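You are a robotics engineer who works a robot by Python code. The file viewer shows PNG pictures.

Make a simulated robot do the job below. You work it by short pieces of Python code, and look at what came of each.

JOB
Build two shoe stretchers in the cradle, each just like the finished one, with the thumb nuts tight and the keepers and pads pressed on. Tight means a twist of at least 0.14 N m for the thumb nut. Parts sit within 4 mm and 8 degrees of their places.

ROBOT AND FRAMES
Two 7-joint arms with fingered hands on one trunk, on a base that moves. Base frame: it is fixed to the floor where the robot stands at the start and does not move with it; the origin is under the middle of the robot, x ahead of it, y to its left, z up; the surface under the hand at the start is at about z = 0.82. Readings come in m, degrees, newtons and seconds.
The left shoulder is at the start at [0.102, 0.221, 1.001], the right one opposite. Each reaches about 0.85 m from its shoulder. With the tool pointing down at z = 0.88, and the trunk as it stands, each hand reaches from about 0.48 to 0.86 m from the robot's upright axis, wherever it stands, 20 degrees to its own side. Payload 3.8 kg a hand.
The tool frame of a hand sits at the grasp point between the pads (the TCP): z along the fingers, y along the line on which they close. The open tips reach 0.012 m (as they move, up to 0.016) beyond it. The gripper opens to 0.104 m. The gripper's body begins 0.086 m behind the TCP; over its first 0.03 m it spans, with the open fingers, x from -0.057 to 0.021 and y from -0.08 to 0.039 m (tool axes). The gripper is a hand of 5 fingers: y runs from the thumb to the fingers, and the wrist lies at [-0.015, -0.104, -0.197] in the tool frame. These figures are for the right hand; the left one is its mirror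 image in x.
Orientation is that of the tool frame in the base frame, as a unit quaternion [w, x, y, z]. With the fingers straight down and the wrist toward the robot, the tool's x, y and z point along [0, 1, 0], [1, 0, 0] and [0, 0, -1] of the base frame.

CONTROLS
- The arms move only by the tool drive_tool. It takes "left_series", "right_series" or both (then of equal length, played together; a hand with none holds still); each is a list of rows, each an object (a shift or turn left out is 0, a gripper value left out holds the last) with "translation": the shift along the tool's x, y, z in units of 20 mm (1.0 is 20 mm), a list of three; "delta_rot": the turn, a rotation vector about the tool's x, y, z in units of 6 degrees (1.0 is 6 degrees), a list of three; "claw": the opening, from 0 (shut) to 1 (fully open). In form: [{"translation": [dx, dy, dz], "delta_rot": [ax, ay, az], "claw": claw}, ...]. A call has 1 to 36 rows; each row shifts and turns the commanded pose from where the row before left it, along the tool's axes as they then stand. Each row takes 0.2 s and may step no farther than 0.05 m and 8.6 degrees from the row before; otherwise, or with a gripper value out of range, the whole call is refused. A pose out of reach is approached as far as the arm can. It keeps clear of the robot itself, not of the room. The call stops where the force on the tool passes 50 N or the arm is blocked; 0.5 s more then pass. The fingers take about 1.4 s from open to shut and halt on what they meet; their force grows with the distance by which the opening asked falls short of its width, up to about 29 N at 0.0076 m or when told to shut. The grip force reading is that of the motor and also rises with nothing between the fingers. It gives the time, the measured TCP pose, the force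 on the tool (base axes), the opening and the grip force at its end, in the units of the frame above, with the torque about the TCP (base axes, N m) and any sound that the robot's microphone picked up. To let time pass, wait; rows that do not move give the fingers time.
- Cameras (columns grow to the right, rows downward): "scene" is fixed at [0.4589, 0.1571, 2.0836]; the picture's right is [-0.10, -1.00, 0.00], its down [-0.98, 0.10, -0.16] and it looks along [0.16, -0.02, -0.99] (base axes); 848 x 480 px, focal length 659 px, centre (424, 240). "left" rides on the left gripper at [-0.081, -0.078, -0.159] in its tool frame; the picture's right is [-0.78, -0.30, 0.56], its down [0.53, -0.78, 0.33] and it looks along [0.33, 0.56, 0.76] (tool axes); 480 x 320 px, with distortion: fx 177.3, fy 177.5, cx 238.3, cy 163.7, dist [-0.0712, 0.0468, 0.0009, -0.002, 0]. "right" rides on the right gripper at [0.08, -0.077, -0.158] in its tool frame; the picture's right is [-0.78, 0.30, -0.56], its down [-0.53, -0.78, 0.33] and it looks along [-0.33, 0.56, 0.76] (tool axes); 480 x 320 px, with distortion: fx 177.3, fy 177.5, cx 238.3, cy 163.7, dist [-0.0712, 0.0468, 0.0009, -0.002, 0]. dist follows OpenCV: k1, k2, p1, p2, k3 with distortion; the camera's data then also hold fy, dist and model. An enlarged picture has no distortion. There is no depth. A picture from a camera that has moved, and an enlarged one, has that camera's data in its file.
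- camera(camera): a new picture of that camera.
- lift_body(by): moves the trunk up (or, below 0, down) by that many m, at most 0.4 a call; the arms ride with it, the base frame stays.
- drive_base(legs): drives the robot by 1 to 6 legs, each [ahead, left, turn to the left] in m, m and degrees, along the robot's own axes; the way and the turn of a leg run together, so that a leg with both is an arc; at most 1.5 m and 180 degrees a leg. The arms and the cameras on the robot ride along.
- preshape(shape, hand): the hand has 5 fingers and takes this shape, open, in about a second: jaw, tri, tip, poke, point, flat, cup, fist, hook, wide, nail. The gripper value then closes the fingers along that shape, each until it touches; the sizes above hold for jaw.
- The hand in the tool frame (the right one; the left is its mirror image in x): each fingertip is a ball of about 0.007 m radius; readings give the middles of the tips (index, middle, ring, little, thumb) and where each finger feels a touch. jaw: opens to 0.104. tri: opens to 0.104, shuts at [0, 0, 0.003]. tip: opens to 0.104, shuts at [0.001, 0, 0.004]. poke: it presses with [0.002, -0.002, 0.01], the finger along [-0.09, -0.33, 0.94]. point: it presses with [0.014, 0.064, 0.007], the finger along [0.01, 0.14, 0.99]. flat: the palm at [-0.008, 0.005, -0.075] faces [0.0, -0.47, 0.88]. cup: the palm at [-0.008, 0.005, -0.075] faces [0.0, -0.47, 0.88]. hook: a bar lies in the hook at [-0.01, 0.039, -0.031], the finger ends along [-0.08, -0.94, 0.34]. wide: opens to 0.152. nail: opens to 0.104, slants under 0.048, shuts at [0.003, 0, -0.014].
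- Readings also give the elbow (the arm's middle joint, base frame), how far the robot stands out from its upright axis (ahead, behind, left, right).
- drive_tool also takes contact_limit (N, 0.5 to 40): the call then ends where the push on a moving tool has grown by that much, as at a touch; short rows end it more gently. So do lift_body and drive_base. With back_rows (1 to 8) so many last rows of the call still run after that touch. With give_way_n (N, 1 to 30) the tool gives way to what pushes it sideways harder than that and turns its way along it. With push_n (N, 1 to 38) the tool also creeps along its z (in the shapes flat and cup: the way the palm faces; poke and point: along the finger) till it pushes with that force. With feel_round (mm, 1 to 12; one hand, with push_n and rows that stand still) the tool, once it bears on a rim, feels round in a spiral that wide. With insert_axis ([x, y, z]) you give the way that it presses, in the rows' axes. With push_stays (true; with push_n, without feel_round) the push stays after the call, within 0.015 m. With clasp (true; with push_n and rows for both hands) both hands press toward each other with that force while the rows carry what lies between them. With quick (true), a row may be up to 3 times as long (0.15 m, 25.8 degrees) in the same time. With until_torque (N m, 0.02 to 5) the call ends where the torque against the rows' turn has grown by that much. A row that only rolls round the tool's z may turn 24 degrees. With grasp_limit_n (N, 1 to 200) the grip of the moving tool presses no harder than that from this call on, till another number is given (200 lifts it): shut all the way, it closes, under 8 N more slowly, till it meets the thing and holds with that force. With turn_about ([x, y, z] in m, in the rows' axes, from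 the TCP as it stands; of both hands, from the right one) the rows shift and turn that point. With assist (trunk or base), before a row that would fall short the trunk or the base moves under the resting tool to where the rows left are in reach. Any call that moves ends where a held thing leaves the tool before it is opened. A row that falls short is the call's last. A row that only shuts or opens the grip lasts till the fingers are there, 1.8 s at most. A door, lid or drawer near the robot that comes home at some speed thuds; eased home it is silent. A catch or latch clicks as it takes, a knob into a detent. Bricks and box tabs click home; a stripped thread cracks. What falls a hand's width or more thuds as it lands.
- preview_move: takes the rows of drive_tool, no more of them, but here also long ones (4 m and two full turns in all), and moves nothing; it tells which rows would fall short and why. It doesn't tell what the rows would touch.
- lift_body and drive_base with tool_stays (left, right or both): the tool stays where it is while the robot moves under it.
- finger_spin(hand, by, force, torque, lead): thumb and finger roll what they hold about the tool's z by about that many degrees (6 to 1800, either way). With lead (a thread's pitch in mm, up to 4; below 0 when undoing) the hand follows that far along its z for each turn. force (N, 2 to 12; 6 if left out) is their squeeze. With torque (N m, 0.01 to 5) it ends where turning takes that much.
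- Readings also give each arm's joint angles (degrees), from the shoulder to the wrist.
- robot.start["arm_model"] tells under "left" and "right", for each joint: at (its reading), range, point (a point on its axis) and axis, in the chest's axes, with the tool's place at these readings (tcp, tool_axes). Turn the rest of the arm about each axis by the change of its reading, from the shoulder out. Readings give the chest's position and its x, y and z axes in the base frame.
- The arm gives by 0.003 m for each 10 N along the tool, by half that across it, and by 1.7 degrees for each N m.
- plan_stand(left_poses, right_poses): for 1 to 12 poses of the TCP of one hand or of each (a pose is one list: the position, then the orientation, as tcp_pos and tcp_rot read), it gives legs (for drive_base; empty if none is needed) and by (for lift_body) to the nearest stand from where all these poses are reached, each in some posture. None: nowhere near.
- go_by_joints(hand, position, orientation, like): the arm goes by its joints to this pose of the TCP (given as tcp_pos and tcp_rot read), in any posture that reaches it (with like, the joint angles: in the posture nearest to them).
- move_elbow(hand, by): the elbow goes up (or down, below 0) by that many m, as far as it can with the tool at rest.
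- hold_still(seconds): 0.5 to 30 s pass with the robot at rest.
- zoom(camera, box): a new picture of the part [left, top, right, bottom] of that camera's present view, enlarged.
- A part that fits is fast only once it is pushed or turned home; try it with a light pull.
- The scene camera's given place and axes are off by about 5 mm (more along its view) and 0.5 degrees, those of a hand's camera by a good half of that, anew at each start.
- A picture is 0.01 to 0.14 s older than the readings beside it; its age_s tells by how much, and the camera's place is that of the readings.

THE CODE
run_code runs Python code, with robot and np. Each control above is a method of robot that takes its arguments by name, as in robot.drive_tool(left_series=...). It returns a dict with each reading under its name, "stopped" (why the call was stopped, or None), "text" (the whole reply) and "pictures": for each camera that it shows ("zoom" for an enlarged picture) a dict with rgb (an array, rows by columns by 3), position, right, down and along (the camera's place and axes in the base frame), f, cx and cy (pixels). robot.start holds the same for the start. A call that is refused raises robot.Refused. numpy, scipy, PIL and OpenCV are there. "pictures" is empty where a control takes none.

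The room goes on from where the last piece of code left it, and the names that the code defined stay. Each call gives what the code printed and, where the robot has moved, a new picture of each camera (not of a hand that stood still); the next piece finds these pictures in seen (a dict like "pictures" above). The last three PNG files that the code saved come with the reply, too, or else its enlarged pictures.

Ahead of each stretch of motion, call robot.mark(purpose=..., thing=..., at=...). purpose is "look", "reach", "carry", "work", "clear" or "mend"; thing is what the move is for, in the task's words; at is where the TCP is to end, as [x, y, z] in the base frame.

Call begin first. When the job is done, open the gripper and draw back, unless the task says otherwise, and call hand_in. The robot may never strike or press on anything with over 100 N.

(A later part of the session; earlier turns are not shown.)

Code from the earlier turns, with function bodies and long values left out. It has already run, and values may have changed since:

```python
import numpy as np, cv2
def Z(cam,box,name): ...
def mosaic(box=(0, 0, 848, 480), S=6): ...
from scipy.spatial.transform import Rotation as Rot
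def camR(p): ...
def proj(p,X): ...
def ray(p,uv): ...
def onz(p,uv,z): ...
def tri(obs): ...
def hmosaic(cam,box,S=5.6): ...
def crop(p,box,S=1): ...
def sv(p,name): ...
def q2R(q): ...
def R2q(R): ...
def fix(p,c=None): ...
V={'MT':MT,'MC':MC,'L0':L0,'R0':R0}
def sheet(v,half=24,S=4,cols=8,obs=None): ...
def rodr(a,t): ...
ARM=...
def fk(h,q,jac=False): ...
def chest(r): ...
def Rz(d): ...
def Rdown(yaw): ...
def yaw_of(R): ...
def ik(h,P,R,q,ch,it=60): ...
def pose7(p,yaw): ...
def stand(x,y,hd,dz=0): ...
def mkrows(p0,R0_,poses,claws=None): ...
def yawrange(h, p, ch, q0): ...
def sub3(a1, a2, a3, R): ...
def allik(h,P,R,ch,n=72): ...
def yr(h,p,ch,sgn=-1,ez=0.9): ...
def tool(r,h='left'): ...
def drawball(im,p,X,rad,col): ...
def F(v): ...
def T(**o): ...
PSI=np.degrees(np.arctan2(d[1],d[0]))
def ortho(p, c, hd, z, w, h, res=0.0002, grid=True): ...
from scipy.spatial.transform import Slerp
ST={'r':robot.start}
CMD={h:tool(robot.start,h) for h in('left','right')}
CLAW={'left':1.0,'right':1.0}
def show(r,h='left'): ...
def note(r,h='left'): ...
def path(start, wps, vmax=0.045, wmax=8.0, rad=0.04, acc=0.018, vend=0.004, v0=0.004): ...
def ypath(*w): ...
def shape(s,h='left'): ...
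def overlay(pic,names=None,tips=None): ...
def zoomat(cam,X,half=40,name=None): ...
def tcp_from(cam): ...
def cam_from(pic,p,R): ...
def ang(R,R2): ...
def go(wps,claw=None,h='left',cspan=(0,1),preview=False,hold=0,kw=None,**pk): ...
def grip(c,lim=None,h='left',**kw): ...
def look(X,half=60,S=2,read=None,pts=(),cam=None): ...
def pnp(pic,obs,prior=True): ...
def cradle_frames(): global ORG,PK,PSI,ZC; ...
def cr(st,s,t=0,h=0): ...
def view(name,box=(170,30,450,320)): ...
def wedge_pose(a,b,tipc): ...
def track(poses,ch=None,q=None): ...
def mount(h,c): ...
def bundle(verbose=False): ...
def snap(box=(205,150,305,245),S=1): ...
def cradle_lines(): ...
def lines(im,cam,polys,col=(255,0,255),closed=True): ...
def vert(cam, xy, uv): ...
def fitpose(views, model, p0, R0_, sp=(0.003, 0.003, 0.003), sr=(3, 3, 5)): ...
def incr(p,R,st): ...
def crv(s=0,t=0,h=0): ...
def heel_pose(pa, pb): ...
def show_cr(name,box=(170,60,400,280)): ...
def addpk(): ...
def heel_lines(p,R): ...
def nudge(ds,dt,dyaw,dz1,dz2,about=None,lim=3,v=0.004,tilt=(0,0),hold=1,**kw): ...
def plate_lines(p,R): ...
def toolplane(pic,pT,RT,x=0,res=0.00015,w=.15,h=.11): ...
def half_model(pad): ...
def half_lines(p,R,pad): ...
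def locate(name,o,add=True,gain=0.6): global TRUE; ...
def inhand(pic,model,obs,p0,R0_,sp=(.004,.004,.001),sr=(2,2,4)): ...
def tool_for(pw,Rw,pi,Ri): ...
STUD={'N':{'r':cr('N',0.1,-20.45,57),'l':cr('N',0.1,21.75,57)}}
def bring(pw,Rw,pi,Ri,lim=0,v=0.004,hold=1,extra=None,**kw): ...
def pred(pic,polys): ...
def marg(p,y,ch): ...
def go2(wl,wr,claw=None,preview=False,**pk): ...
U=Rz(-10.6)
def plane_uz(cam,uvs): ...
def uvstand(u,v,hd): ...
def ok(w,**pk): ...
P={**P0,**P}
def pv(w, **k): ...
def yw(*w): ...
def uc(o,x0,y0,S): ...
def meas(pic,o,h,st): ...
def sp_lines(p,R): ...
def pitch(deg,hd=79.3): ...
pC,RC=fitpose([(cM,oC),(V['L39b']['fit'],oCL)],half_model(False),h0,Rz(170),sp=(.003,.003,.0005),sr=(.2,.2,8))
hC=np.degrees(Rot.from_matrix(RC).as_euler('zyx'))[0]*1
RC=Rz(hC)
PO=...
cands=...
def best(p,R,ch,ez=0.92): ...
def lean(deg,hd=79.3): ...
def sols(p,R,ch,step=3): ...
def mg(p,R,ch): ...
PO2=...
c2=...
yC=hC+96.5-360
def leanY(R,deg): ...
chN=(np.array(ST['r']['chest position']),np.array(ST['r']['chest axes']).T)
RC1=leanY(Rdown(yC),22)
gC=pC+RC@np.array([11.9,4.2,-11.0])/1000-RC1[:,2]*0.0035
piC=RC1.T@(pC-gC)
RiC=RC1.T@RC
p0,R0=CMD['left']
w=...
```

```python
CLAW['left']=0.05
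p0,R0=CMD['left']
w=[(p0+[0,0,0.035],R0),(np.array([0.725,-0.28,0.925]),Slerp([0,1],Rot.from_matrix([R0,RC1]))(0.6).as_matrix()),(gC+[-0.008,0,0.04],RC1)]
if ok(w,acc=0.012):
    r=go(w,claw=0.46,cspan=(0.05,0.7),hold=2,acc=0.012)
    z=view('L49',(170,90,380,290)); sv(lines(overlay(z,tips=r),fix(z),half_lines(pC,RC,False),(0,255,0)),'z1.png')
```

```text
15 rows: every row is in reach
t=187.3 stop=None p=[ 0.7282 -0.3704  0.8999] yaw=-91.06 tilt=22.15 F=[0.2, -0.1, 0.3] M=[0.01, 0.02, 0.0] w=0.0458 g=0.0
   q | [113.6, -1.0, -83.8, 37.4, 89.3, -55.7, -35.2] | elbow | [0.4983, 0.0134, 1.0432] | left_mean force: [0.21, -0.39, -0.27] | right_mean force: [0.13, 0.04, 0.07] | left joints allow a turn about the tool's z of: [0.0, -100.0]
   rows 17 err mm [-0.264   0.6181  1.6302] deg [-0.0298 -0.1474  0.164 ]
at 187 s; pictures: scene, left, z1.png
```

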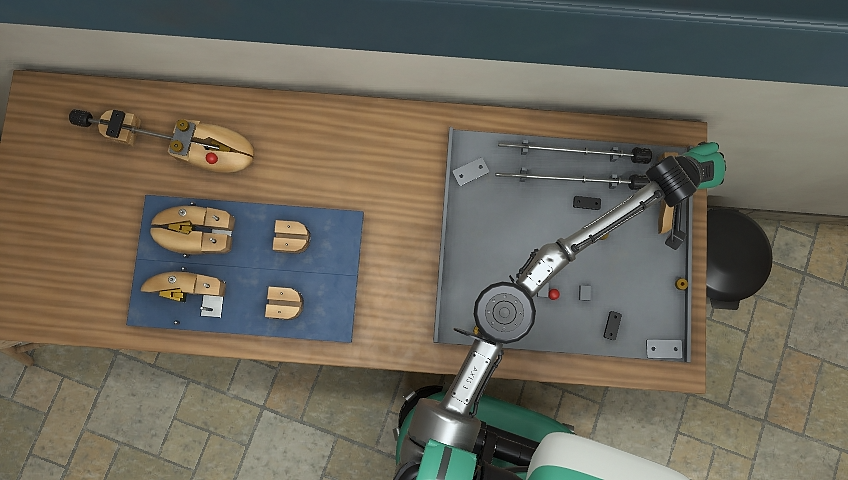

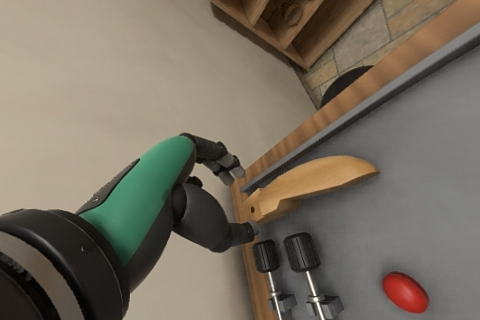

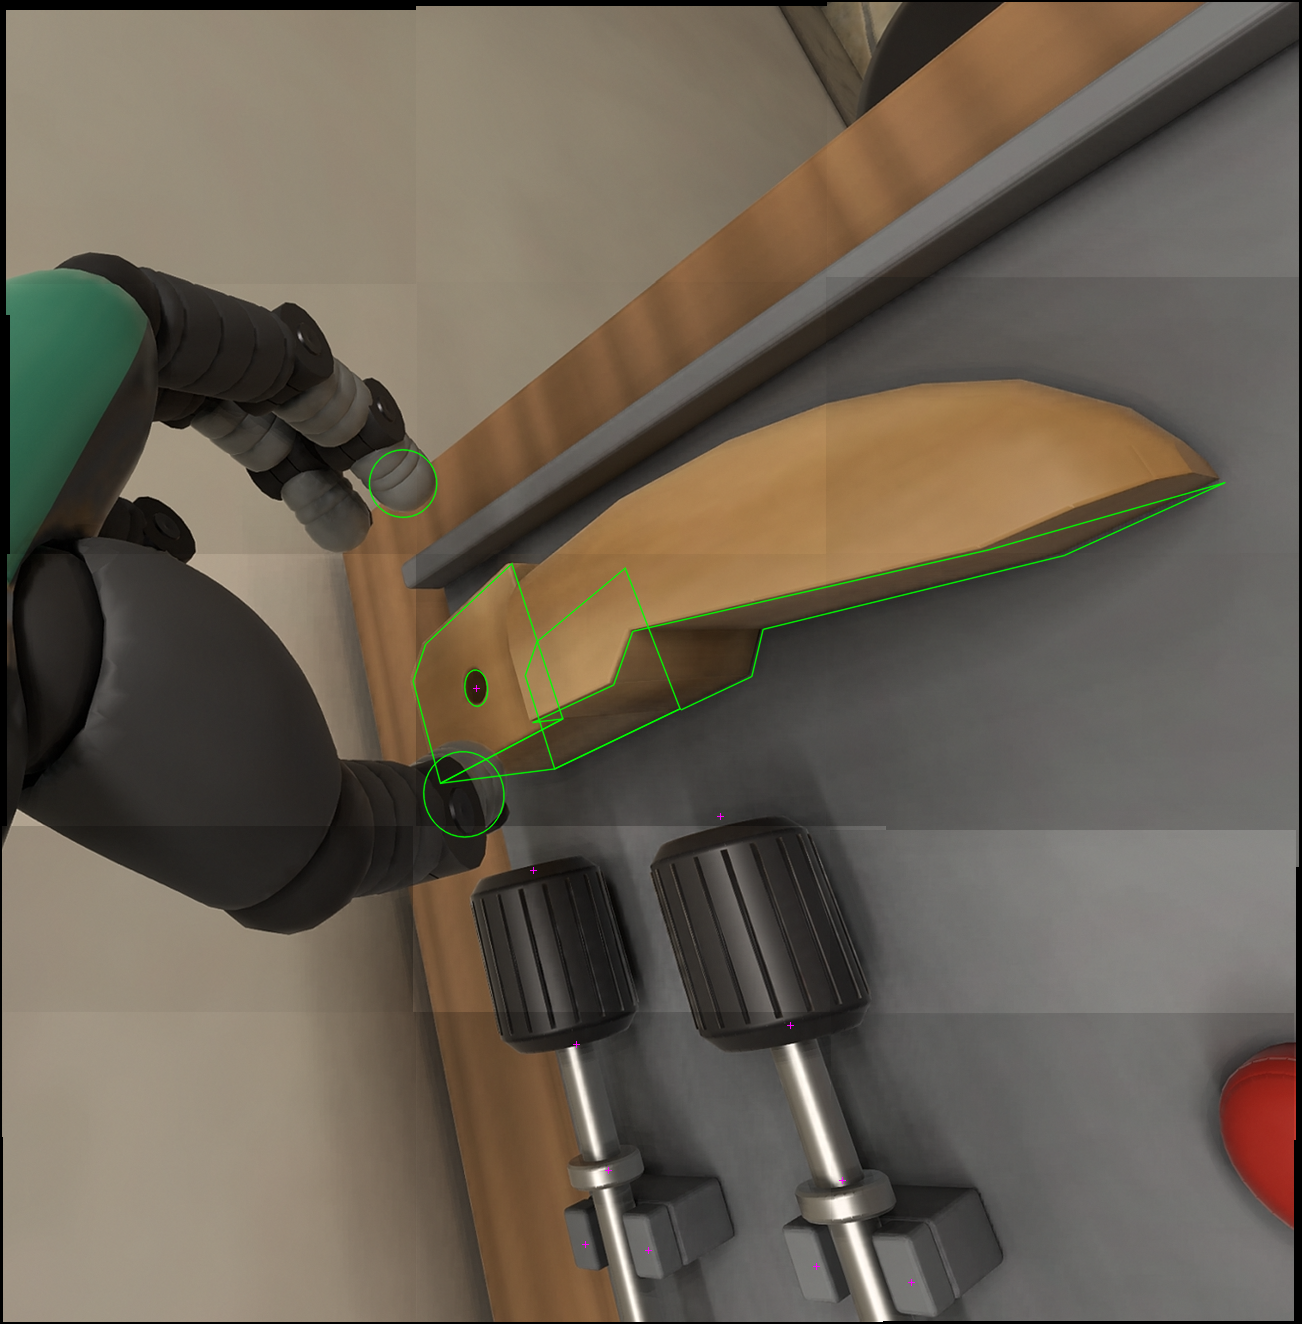

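```python
CMD['left']=(CMD['left'][0]+[0,0.0003,0.001],CMD['left'][1])
r=go([(gC,RC1)],vmax=0.012,acc=0.004,hold=1)
print(r['left_touch'])
if all(t is None for t in r['left_touch']): r=grip(0.0,20)
z=view('L50',(190,130,400,270)); sv(lines(overlay(z,tips=r),fix(z),half_lines(pC,RC,False),(0,255,0)),'z1.png')
```

```text
t=188.8 stop=None p=[ 0.735  -0.371   0.8586] yaw=-91.06 tilt=22.15 F=[-0.5, 1.1, -0.5] M=[-0.02, 0.0, 0.02] w=0.0458 g=0.0
   q | [109.6, -1.3, -83.7, 36.0, 87.7, -52.5, -36.9] | elbow | [0.4973, 0.0102, 1.0214] | left joints allow a turn about the tool's z of: [0.0, -100.0]
   rows 6 err mm [-1.464   0.0181  0.3302] deg [-0.0298 -0.1474  0.164 ]
Traceback (most recent call last):
  File "code135", line 3, in <module>
    print(r['left_touch'])
          ~^^^^^^^^^^^^^^
KeyError: 'left_touch'
at 189 s; pictures: scene, left
```

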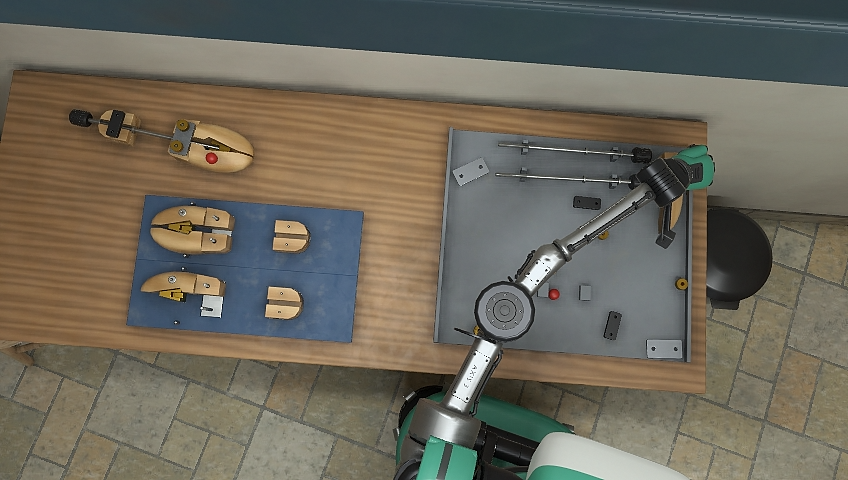

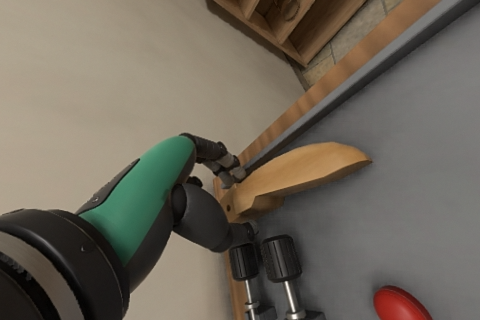

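```python
r=grip(0.0,20)
z=view('L50',(190,130,400,270)); sv(lines(overlay(z,tips=r),fix(z),half_lines(pC,RC,False),(0,255,0)),'z1.png')
pT,RT=tool(r)
for t in r.get('left_touch',[]):
    if t: print(RC.T@(pT+RT@t-pC)*1000)
pC2=np.array([0.68,-0.06,0.866]); RC2=Rz(130)
t1,R1=tool_for(pC2,RC2,piC,RiC)
sl=Slerp([0,1],Rot.from_matrix([RC1,R1]))
w=[(gC+[-0.006,0.001,0.045],RC1),(np.array([0.70,-0.33,0.925]),sl(0.05).as_matrix()),(t1+[0,-0.02,0.06],R1),(t1+[0,0,0.018],R1)]
ok(w+[(t1,R1)],vmax=0.035,acc=0.01)
```

```text
t=190.3 stop=None p=[ 0.7352 -0.3709  0.8584] yaw=-91.06 tilt=22.15 F=[1.0, -0.5, -0.3] M=[0.04, 0.04, -0.02] w=0.0282 g=19.9
   q | [109.6, -1.3, -83.7, 36.1, 87.7, -52.5, -36.9] | elbow | [0.5005, 0.0111, 1.0211] | left_mean force: [0.13, 0.03, 0.03] | left_touch: [[-0.0079, 0.0161, 0.0047], [0.0091, 0.016, 0.0031], -, -, [0.0, -0.0177, 0.0022]] | right_mean force: [-0.18, 0.11, -0.09] | left joints allow a turn about the tool's z of: [0.0, -100.0]
   tips [[-0.0086, 0.0198, 0.0041], [0.0088, 0.0212, 0.0034], [0.0013, -0.023, 0.0027]]
[ 18.1101  21.0394 -14.9487]
[ 3.082  19.1791 -7.0578]
[ 15.7012 -13.2745  -9.6707]
15 rows: every row is in reach
at 190 s; pictures: scene, left, z1.png
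```

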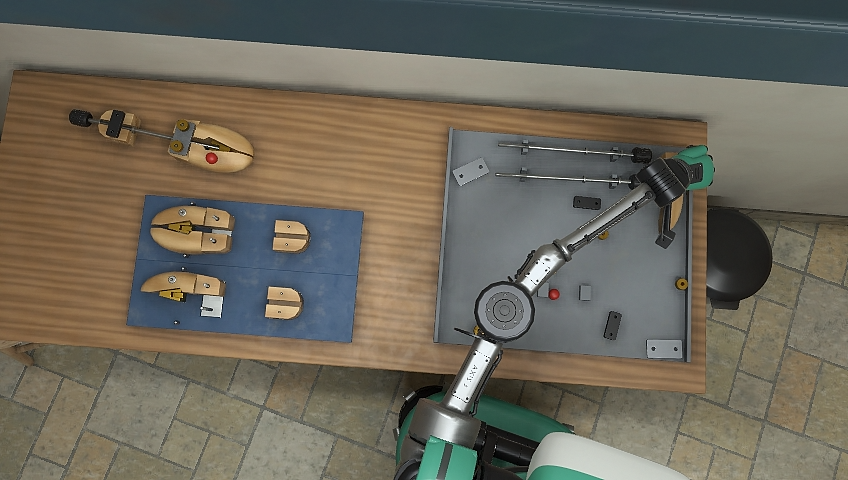

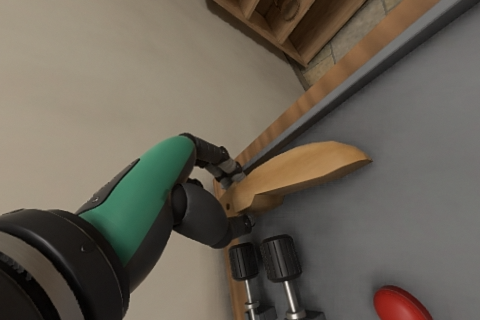

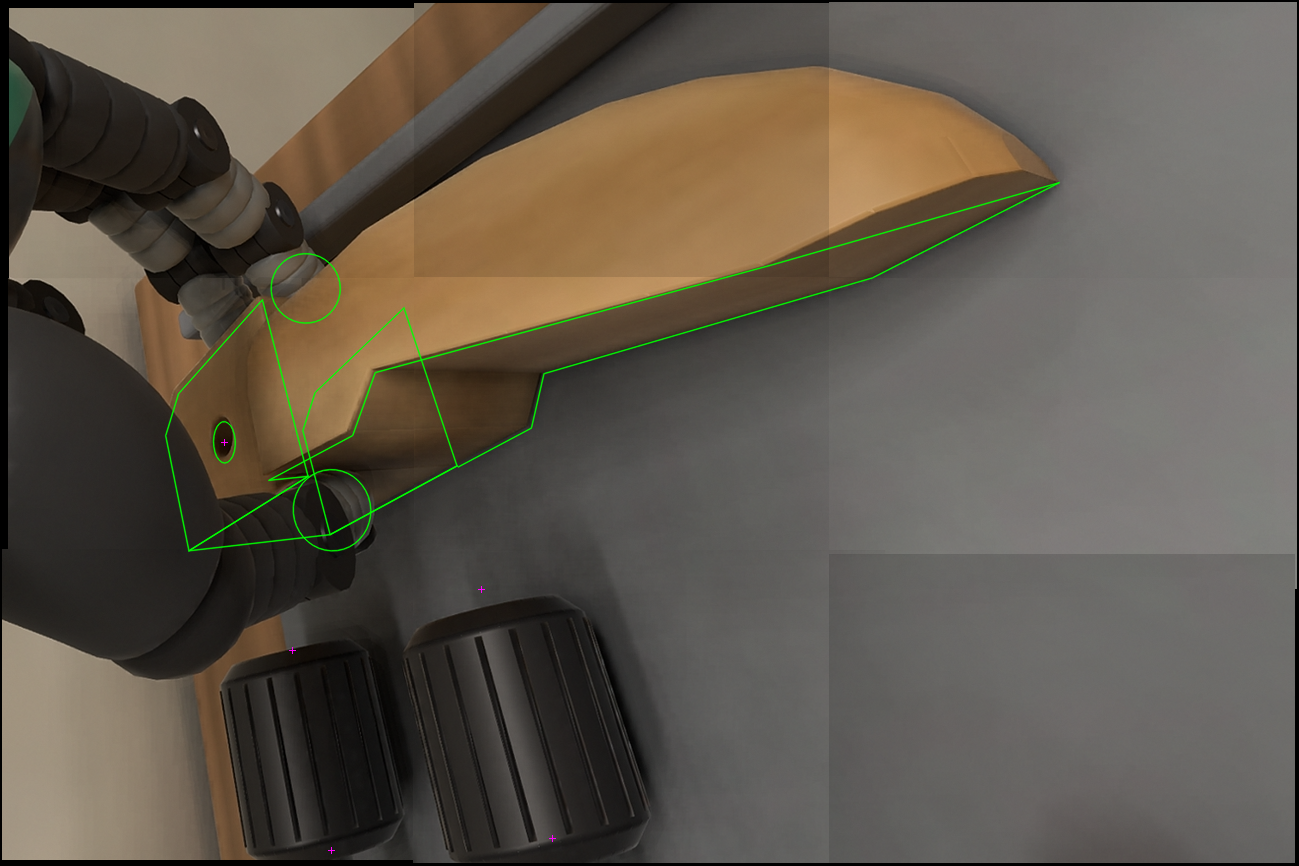

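```python
robot.mark(purpose='carry',thing='toe half',at=[float(v) for v in t1])
w[-1]=(t1+[0,0,0.022],R1)
r=go(w,vmax=0.035,acc=0.01)
if not r['stopped']:
    r=go([(t1+[0,0,-0.001],R1)],kw=dict(contact_limit=3),vmax=0.005,acc=0.004,hold=1)
z=view('L51',(190,130,400,270)); sv(lines(overlay(z,tips=r),fix(z),half_lines(pC2,RC2,False),(0,255,0)),'z1.png'); print(t1)
```

```text
t=193.8 stop=None p=[ 0.6683 -0.0525  0.8804] yaw=-133.47 tilt=21.97 F=[0.0, 0.0, -1.5] M=[-0.02, -0.02, -0.02] w=0.0278 g=20.2
   q | [100.5, 62.0, -70.7, 95.6, 119.6, -74.6, -84.0] | elbow | [0.5006, 0.3182, 0.9968] | left_touch: [[-0.0076, 0.0152, 0.0041], [0.009, 0.0158, 0.003], -, -, [0.0, -0.018, 0.0016]] | left joints allow a turn about the tool's z of: [110.0, -220.0]
   rows 15 err mm [0.1176 0.1813 0.1549] deg [-0.2018  0.2349  0.0324]
t=195.2 stop=None p=[ 0.668  -0.0534  0.8584] yaw=-133.45 tilt=21.93 F=[1.1, 0.0, 0.1] M=[0.0, 0.01, 0.02] w=0.0277 g=19.9
   q | [100.5, 62.8, -74.0, 96.2, 120.0, -71.9, -85.9] | elbow | [0.4962, 0.3214, 0.9968] | left_touch: [[-0.0096, 0.0167, 0.0041], [0.0098, 0.0159, 0.0047], -, -, [0.0015, -0.0177, 0.0014]] | left joints allow a turn about the tool's z of: [120.0, -220.0]
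   rows 6 err mm [-0.1824 -0.7187  1.1549] deg [-0.0973  0.1932  0.0527]
[ 0.6682 -0.0527  0.8582]
at 195 s; pictures: scene, left, z1.png
```

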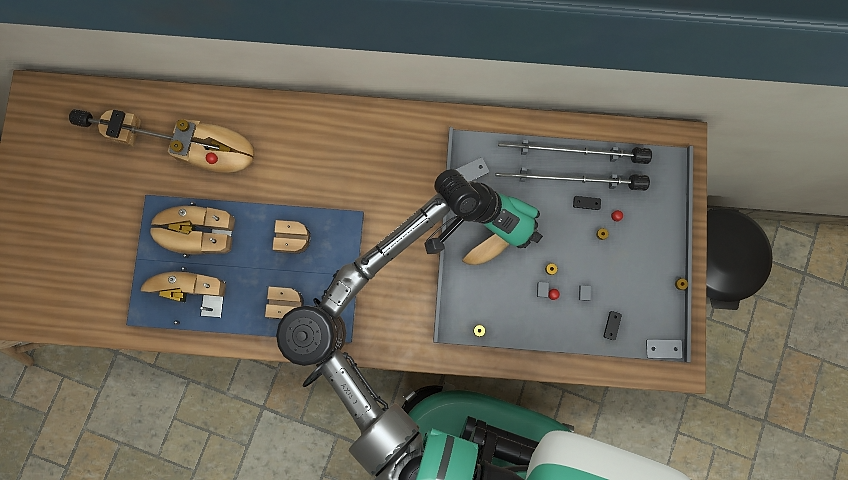

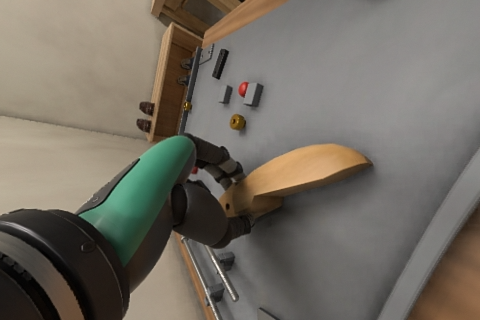

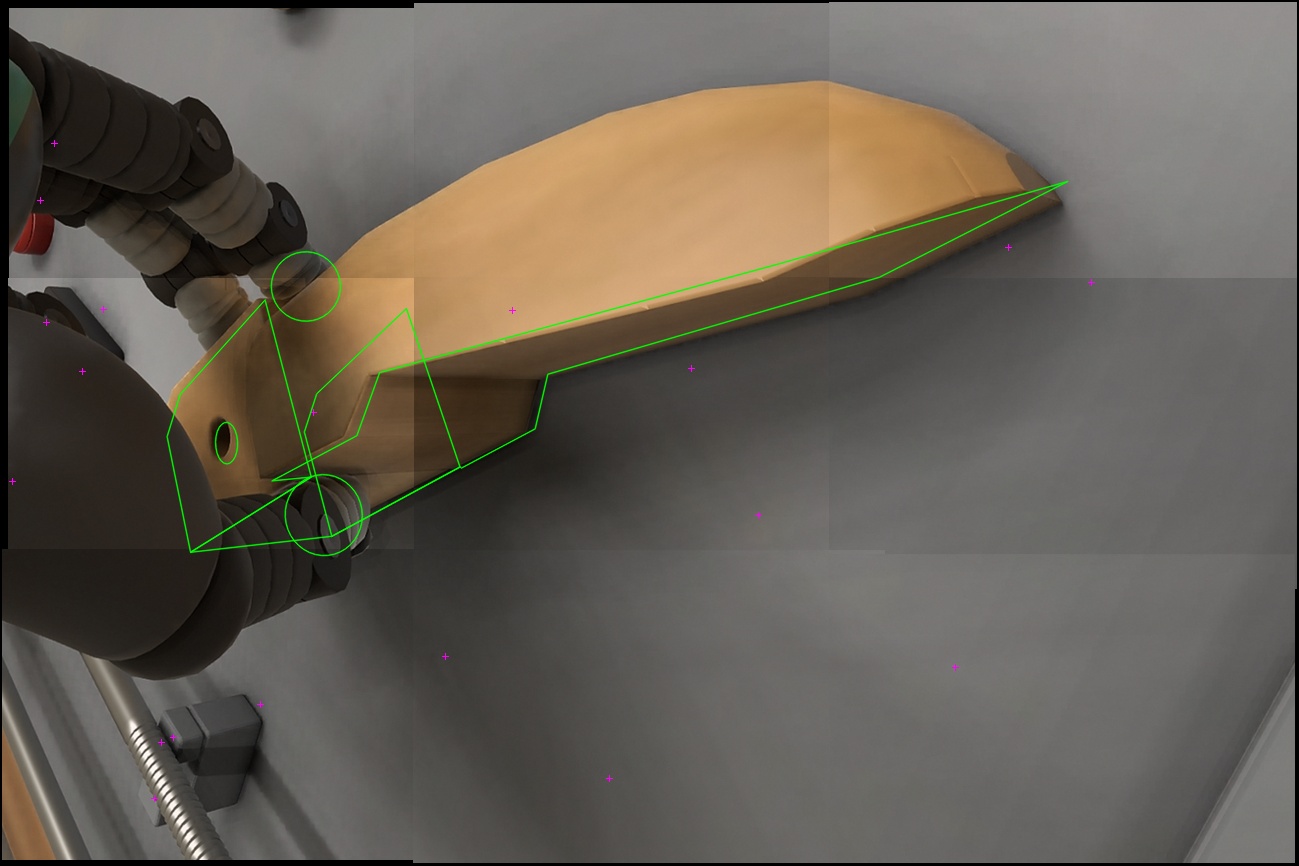

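```python
RC2=Rz(128.7)
g2=pC2+RC2@np.array([8.5,1.0,-4.0])/1000; y2=38.7
p0,R0=CMD['left']
Rm=Slerp([0,1],Rot.from_matrix([R0,Rdown(-45)]))
w=[(p0+[0,0,0.035],R0),(p0+[0.003,0,0.055],Rm(0.3).as_matrix()),(g2+[0,0,0.05],Rdown(-45)),(g2+[0,0,0.035],Rdown(y2))]
if ok(w+[(g2,Rdown(y2))],acc=0.015,wmax=8.4):
    robot.mark(purpose='clear',thing='toe half',at=[float(v) for v in p0+[0,0,0.04]])
    r=grip(0.48)
    robot.mark(purpose='reach',thing='toe half',at=[float(v) for v in g2])
    r=go(w,acc=0.015,wmax=8.4,hold=2)
    z=view('L52',(170,90,380,290)); sv(lines(overlay(z,tips=r),fix(z),half_lines(pC2,RC2,False),(0,255,0)),'z1.png')
    V['S52']=zoomat('scene',cr('N',40,0,30),70); sv(V['S52'],'z2.png')
```

```text
25 rows: every row is in reach
t=196.9 stop=None p=[ 0.6679 -0.0533  0.8581] yaw=-133.43 tilt=21.89 F=[0.7, -0.4, -0.6] M=[0.01, -0.01, 0.05] w=0.0497 g=0.1
   q | [100.5, 62.8, -74.0, 96.2, 120.0, -71.9, -85.9] | elbow | [0.4962, 0.3214, 0.9968] | left_mean force: [0.33, -0.11, 0.4] | right_mean force: [-0.11, 0.27, 0.04] | left joints allow a turn about the tool's z of: [120.0, -220.0]
   tips [[-0.0087, 0.0324, 0.0044], [0.0072, 0.0319, 0.0036], [0.0008, -0.0342, 0.0024]]
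t=202.8 stop=None p=[ 0.6743 -0.0544  0.8974] yaw=38.92 tilt=0.23 F=[0.0, 0.0, 1.2] M=[0.0, -0.03, -0.01] w=0.0497 g=0.0
   q | [125.9, 39.7, -98.3, 101.4, 72.0, -110.4, 118.7] | elbow | [0.5286, 0.2136, 1.0854] | left_mean force: [0.13, -0.08, -0.53] | right_mean force: [-0.09, -0.24, -0.05] | left joints allow a turn about the tool's z of: [250.0, -80.0]
   rows 27 err mm [ 0.395  -0.4084  0.4   ] deg [-0.0992 -0.2067  0.2205]
at 203 s; pictures: scene, left, z1.png, z2.png
```

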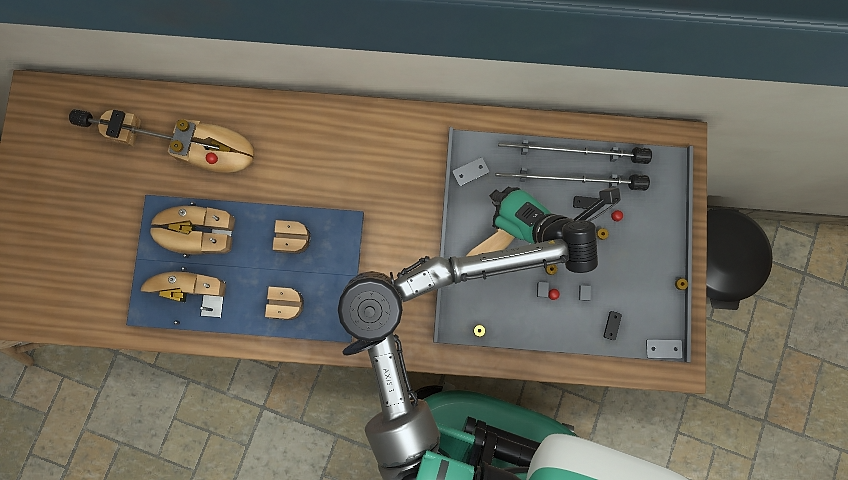

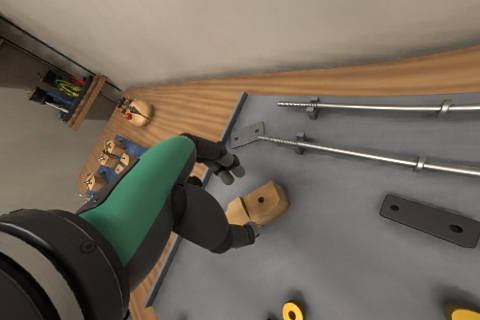

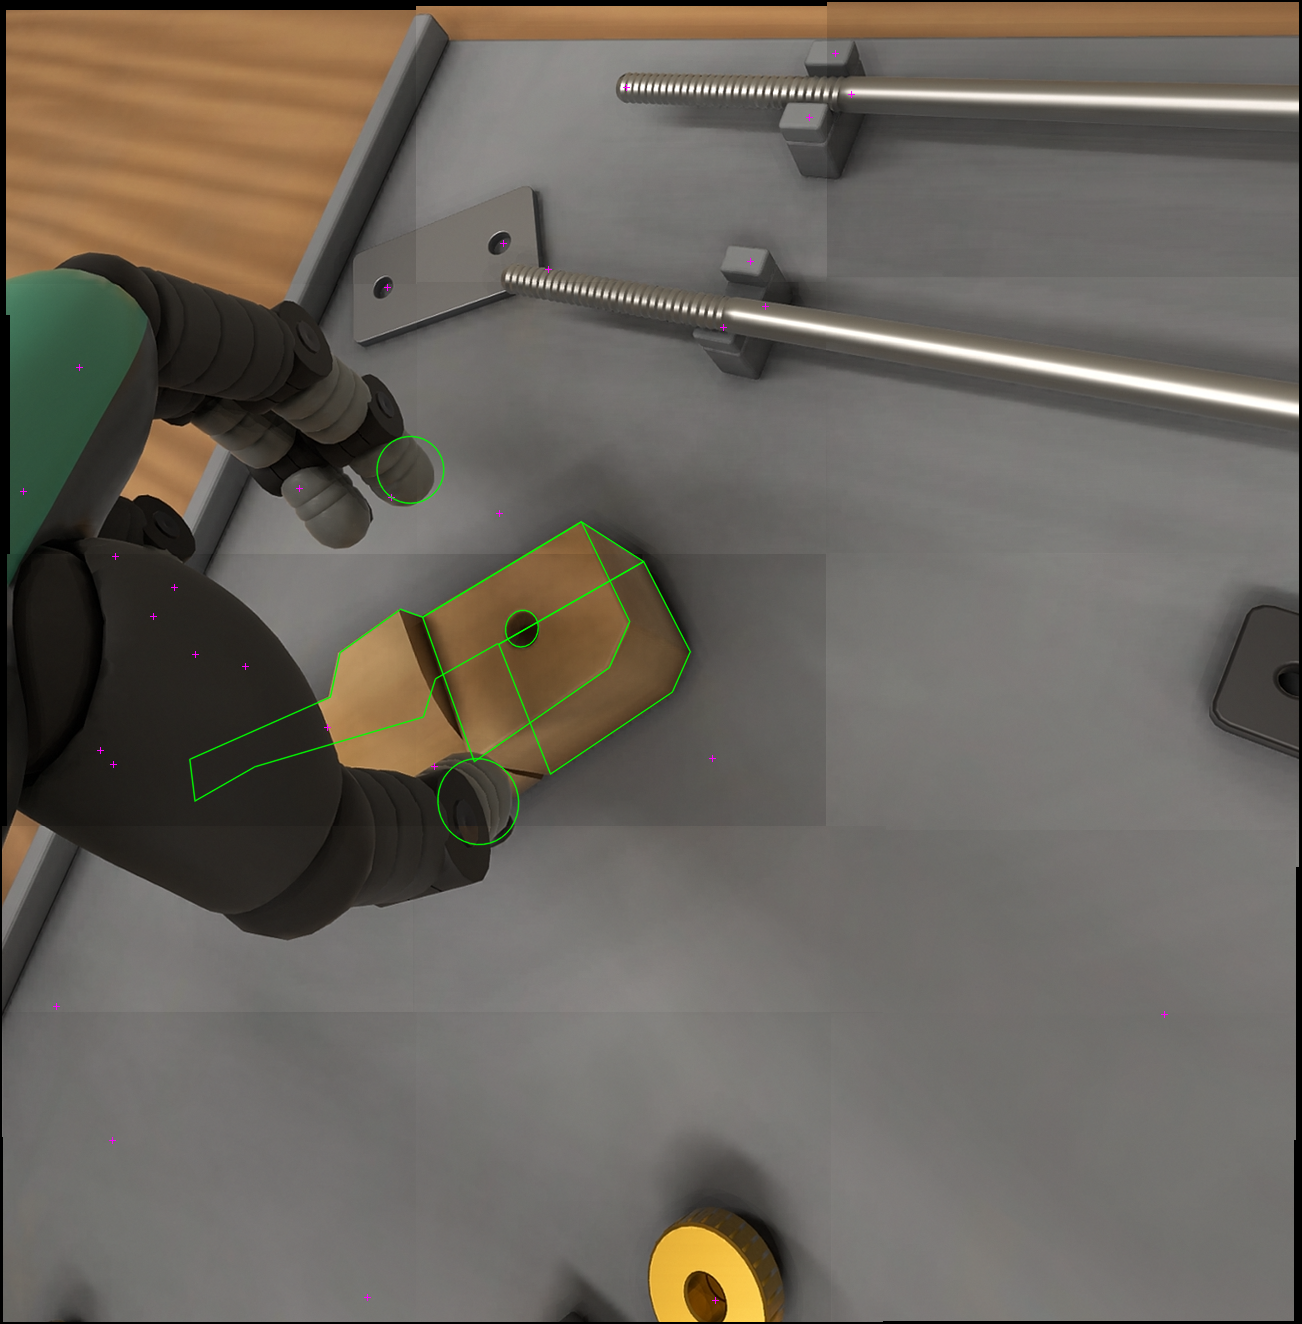

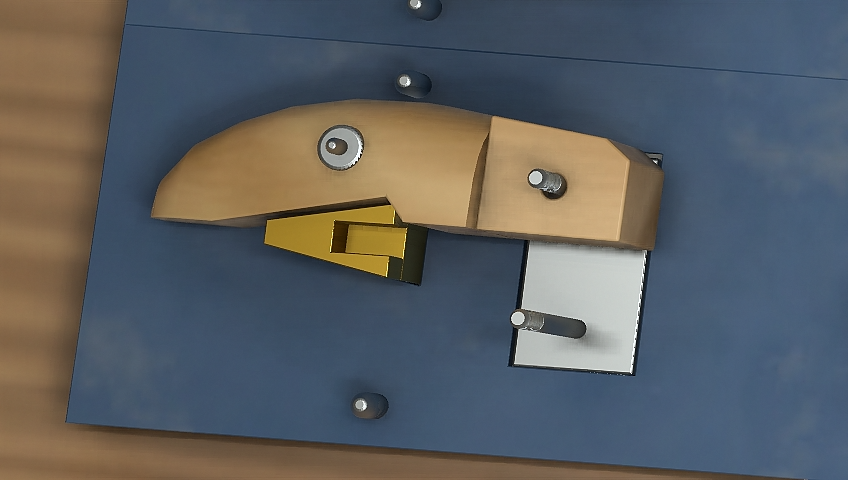

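```python
m=meas(V['S52'],{'r':(536.5,177.5),'l':(517.5,318)},57,'N'); STUD['N'].update(m); P['sNl']=m['l'];P['sNr']=m['r']
g2=pC2+RC2@np.array([8.5,0.4,-4.0])/1000
r=go([(g2,Rdown(y2))],vmax=0.012,acc=0.004,hold=1)
if 'left_touch' not in r:
    r=grip(0.0,20); tch=r['left_touch']
    pc,Rc=CMD['left']; piC=Rc.T@(pC2-pc); RiC=Rc.T@RC2
    hv=STUD['N']['l']+[0,0,0.0373+0.009]
    tp,tR=tool_for(hv,Rz(PSI),piC,RiC); print(tp,yaw_of(tR))
    w=[(pc+[0,0,0.07],Rc),(np.array([0.65,0.22,0.96]),Rdown(10)),(tp+[0.0,-0.03,0.018],tR),(tp,tR)]
    good=sum(1 for i in (0,1,4) if isinstance(tch[i],list))==3 and r['left_grasp_force']>15
    if good and ok(w,vmax=0.04,acc=0.012):
        robot.mark(purpose='carry',thing='toe half',at=[float(v) for v in tp-[0,0,0.055]])
        r=go(w,vmax=0.04,acc=0.012,hold=2)
        z=view('L53',(170,70,380,290)); sv(pred(z,half_lines(hv,Rz(PSI),False)),'z1.png')
        V['S53']=zoomat('scene',cr('N',30,10,50),70); sv(pred(V['S53'],half_lines(hv,Rz(PSI),False)),'z2.png')
```

```text
r [ -0.04 -20.5   57.  ]; l [ 0.24 21.53 57.  ]; 
t=204.2 stop=None p=[ 0.6744 -0.054   0.8622] yaw=38.92 tilt=0.23 F=[-0.8, 0.6, -0.3] M=[0.02, -0.01, 0.0] w=0.0497 g=0.1
   q | [129.6, 39.2, -107.4, 102.9, 74.4, -103.8, 122.3] | elbow | [0.527, 0.2146, 1.0908] | left joints allow a turn about the tool's z of: [260.0, -80.0]
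   rows 6 err mm [ 0.0267 -0.3836  0.2   ] deg [-0.0992 -0.2067  0.2205]
t=205.5 stop=None p=[ 0.6741 -0.054   0.8626] yaw=38.92 tilt=0.23 F=[0.6, 0.6, 0.1] M=[0.02, 0.03, 0.0] w=0.0288 g=19.9
   q | [129.7, 39.2, -107.4, 102.9, 74.4, -103.8, 122.3] | elbow | [0.527, 0.2146, 1.0908] | left_mean force: [-0.03, 0.07, 0.04] | left_touch: [[-0.0093, 0.0138, 0.0038], [0.0083, 0.0148, 0.004], -, -, [-0.0002, -0.0205, 0.0034]] | right_mean force: [-0.05, -0.07, 0.09] | left joints allow a turn about the tool's z of: [260.0, -80.0]
   tips [[-0.0081, 0.019, 0.0032], [0.0083, 0.0191, 0.0031], [-0.0002, -0.0249, 0.0032]]
[0.5721 0.5384 0.9388] -10.65339891224194
20 rows: every row is in reach
t=210.2 stop=None p=[0.5716 0.5386 0.9387] yaw=-10.71 tilt=0.32 F=[0.2, -0.2, -1.4] M=[-0.01, -0.01, 0.04] w=0.0259 g=20.0
   q | [143.4, 125.5, -75.5, 90.1, 83.8, -98.3, -25.0] | elbow | [0.2461, 0.448, 0.9301] | left_mean force: [0.1, 0.18, -0.78] | left_touch: [[-0.0079, 0.0138, 0.0037], [0.0089, 0.0146, 0.0042], -, -, [0.0002, -0.0188, 0.0031]] | right_mean force: [-0.12, 0.21, -0.23] | left joints allow a turn about the tool's z of: [60.0, -210.0]
   rows 22 err mm [-0.4815  0.2259 -0.1302] deg [-0.0301 -0.3227 -0.0583]
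at 210 s; pictures: scene, left, z1.png, z2.png
```

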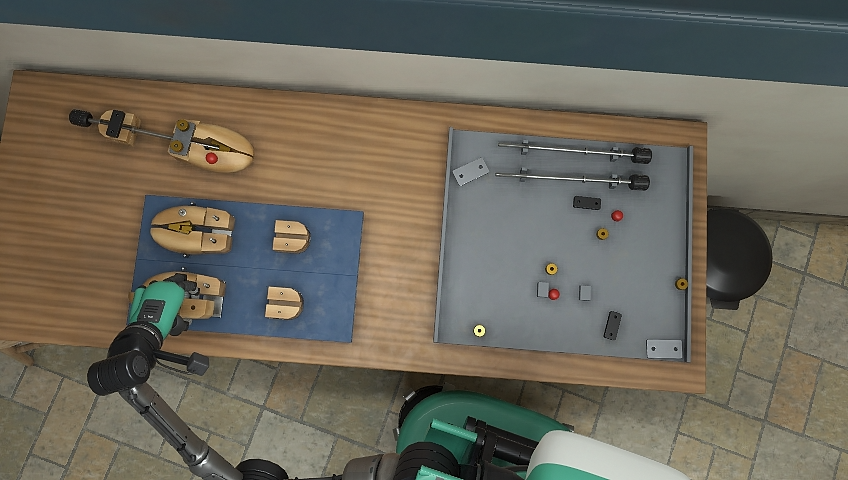

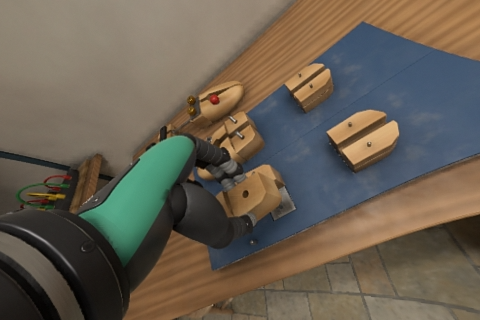

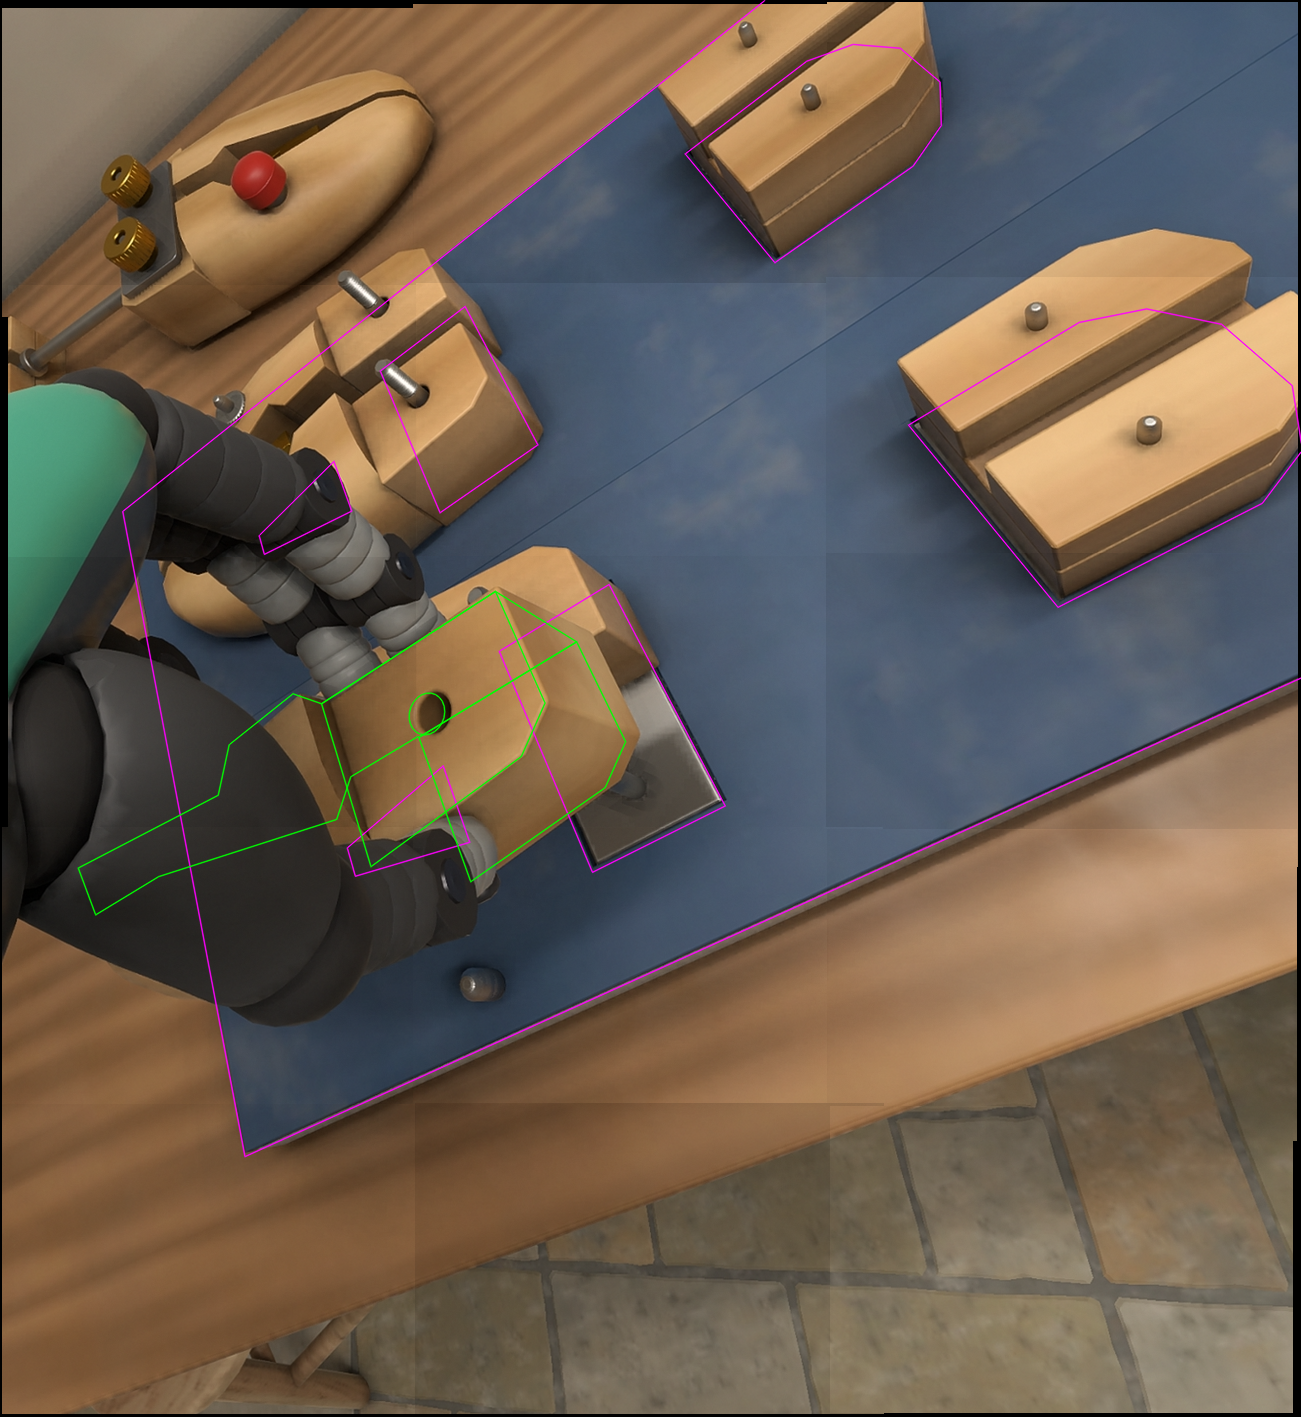

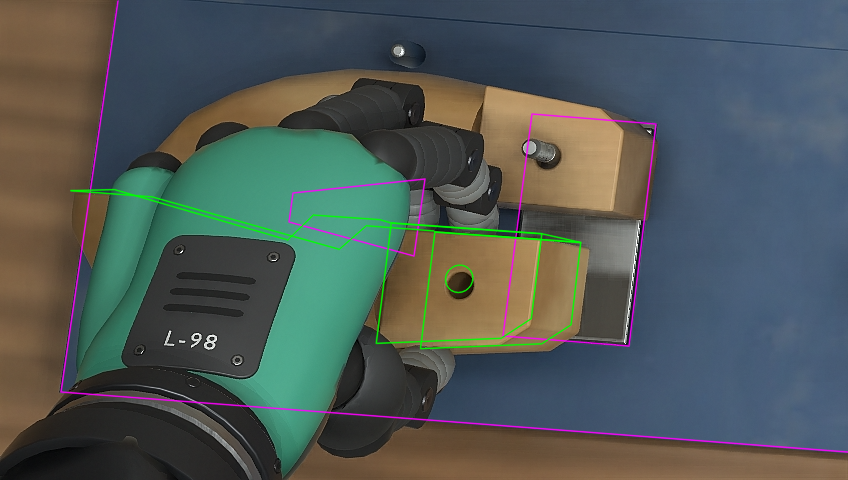

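```python
sv(crop(V['L53'],(280,520,780,1020),3),'z1.png'); sv(crop(V['S53'],(370,110,680,380),4),'z2.png'); sv(crop(V['L53'],(320,10,1200,640),1.7),'z3.png')
```

```text
at 210 s; pictures: z1.png, z2.png, z3.png
```

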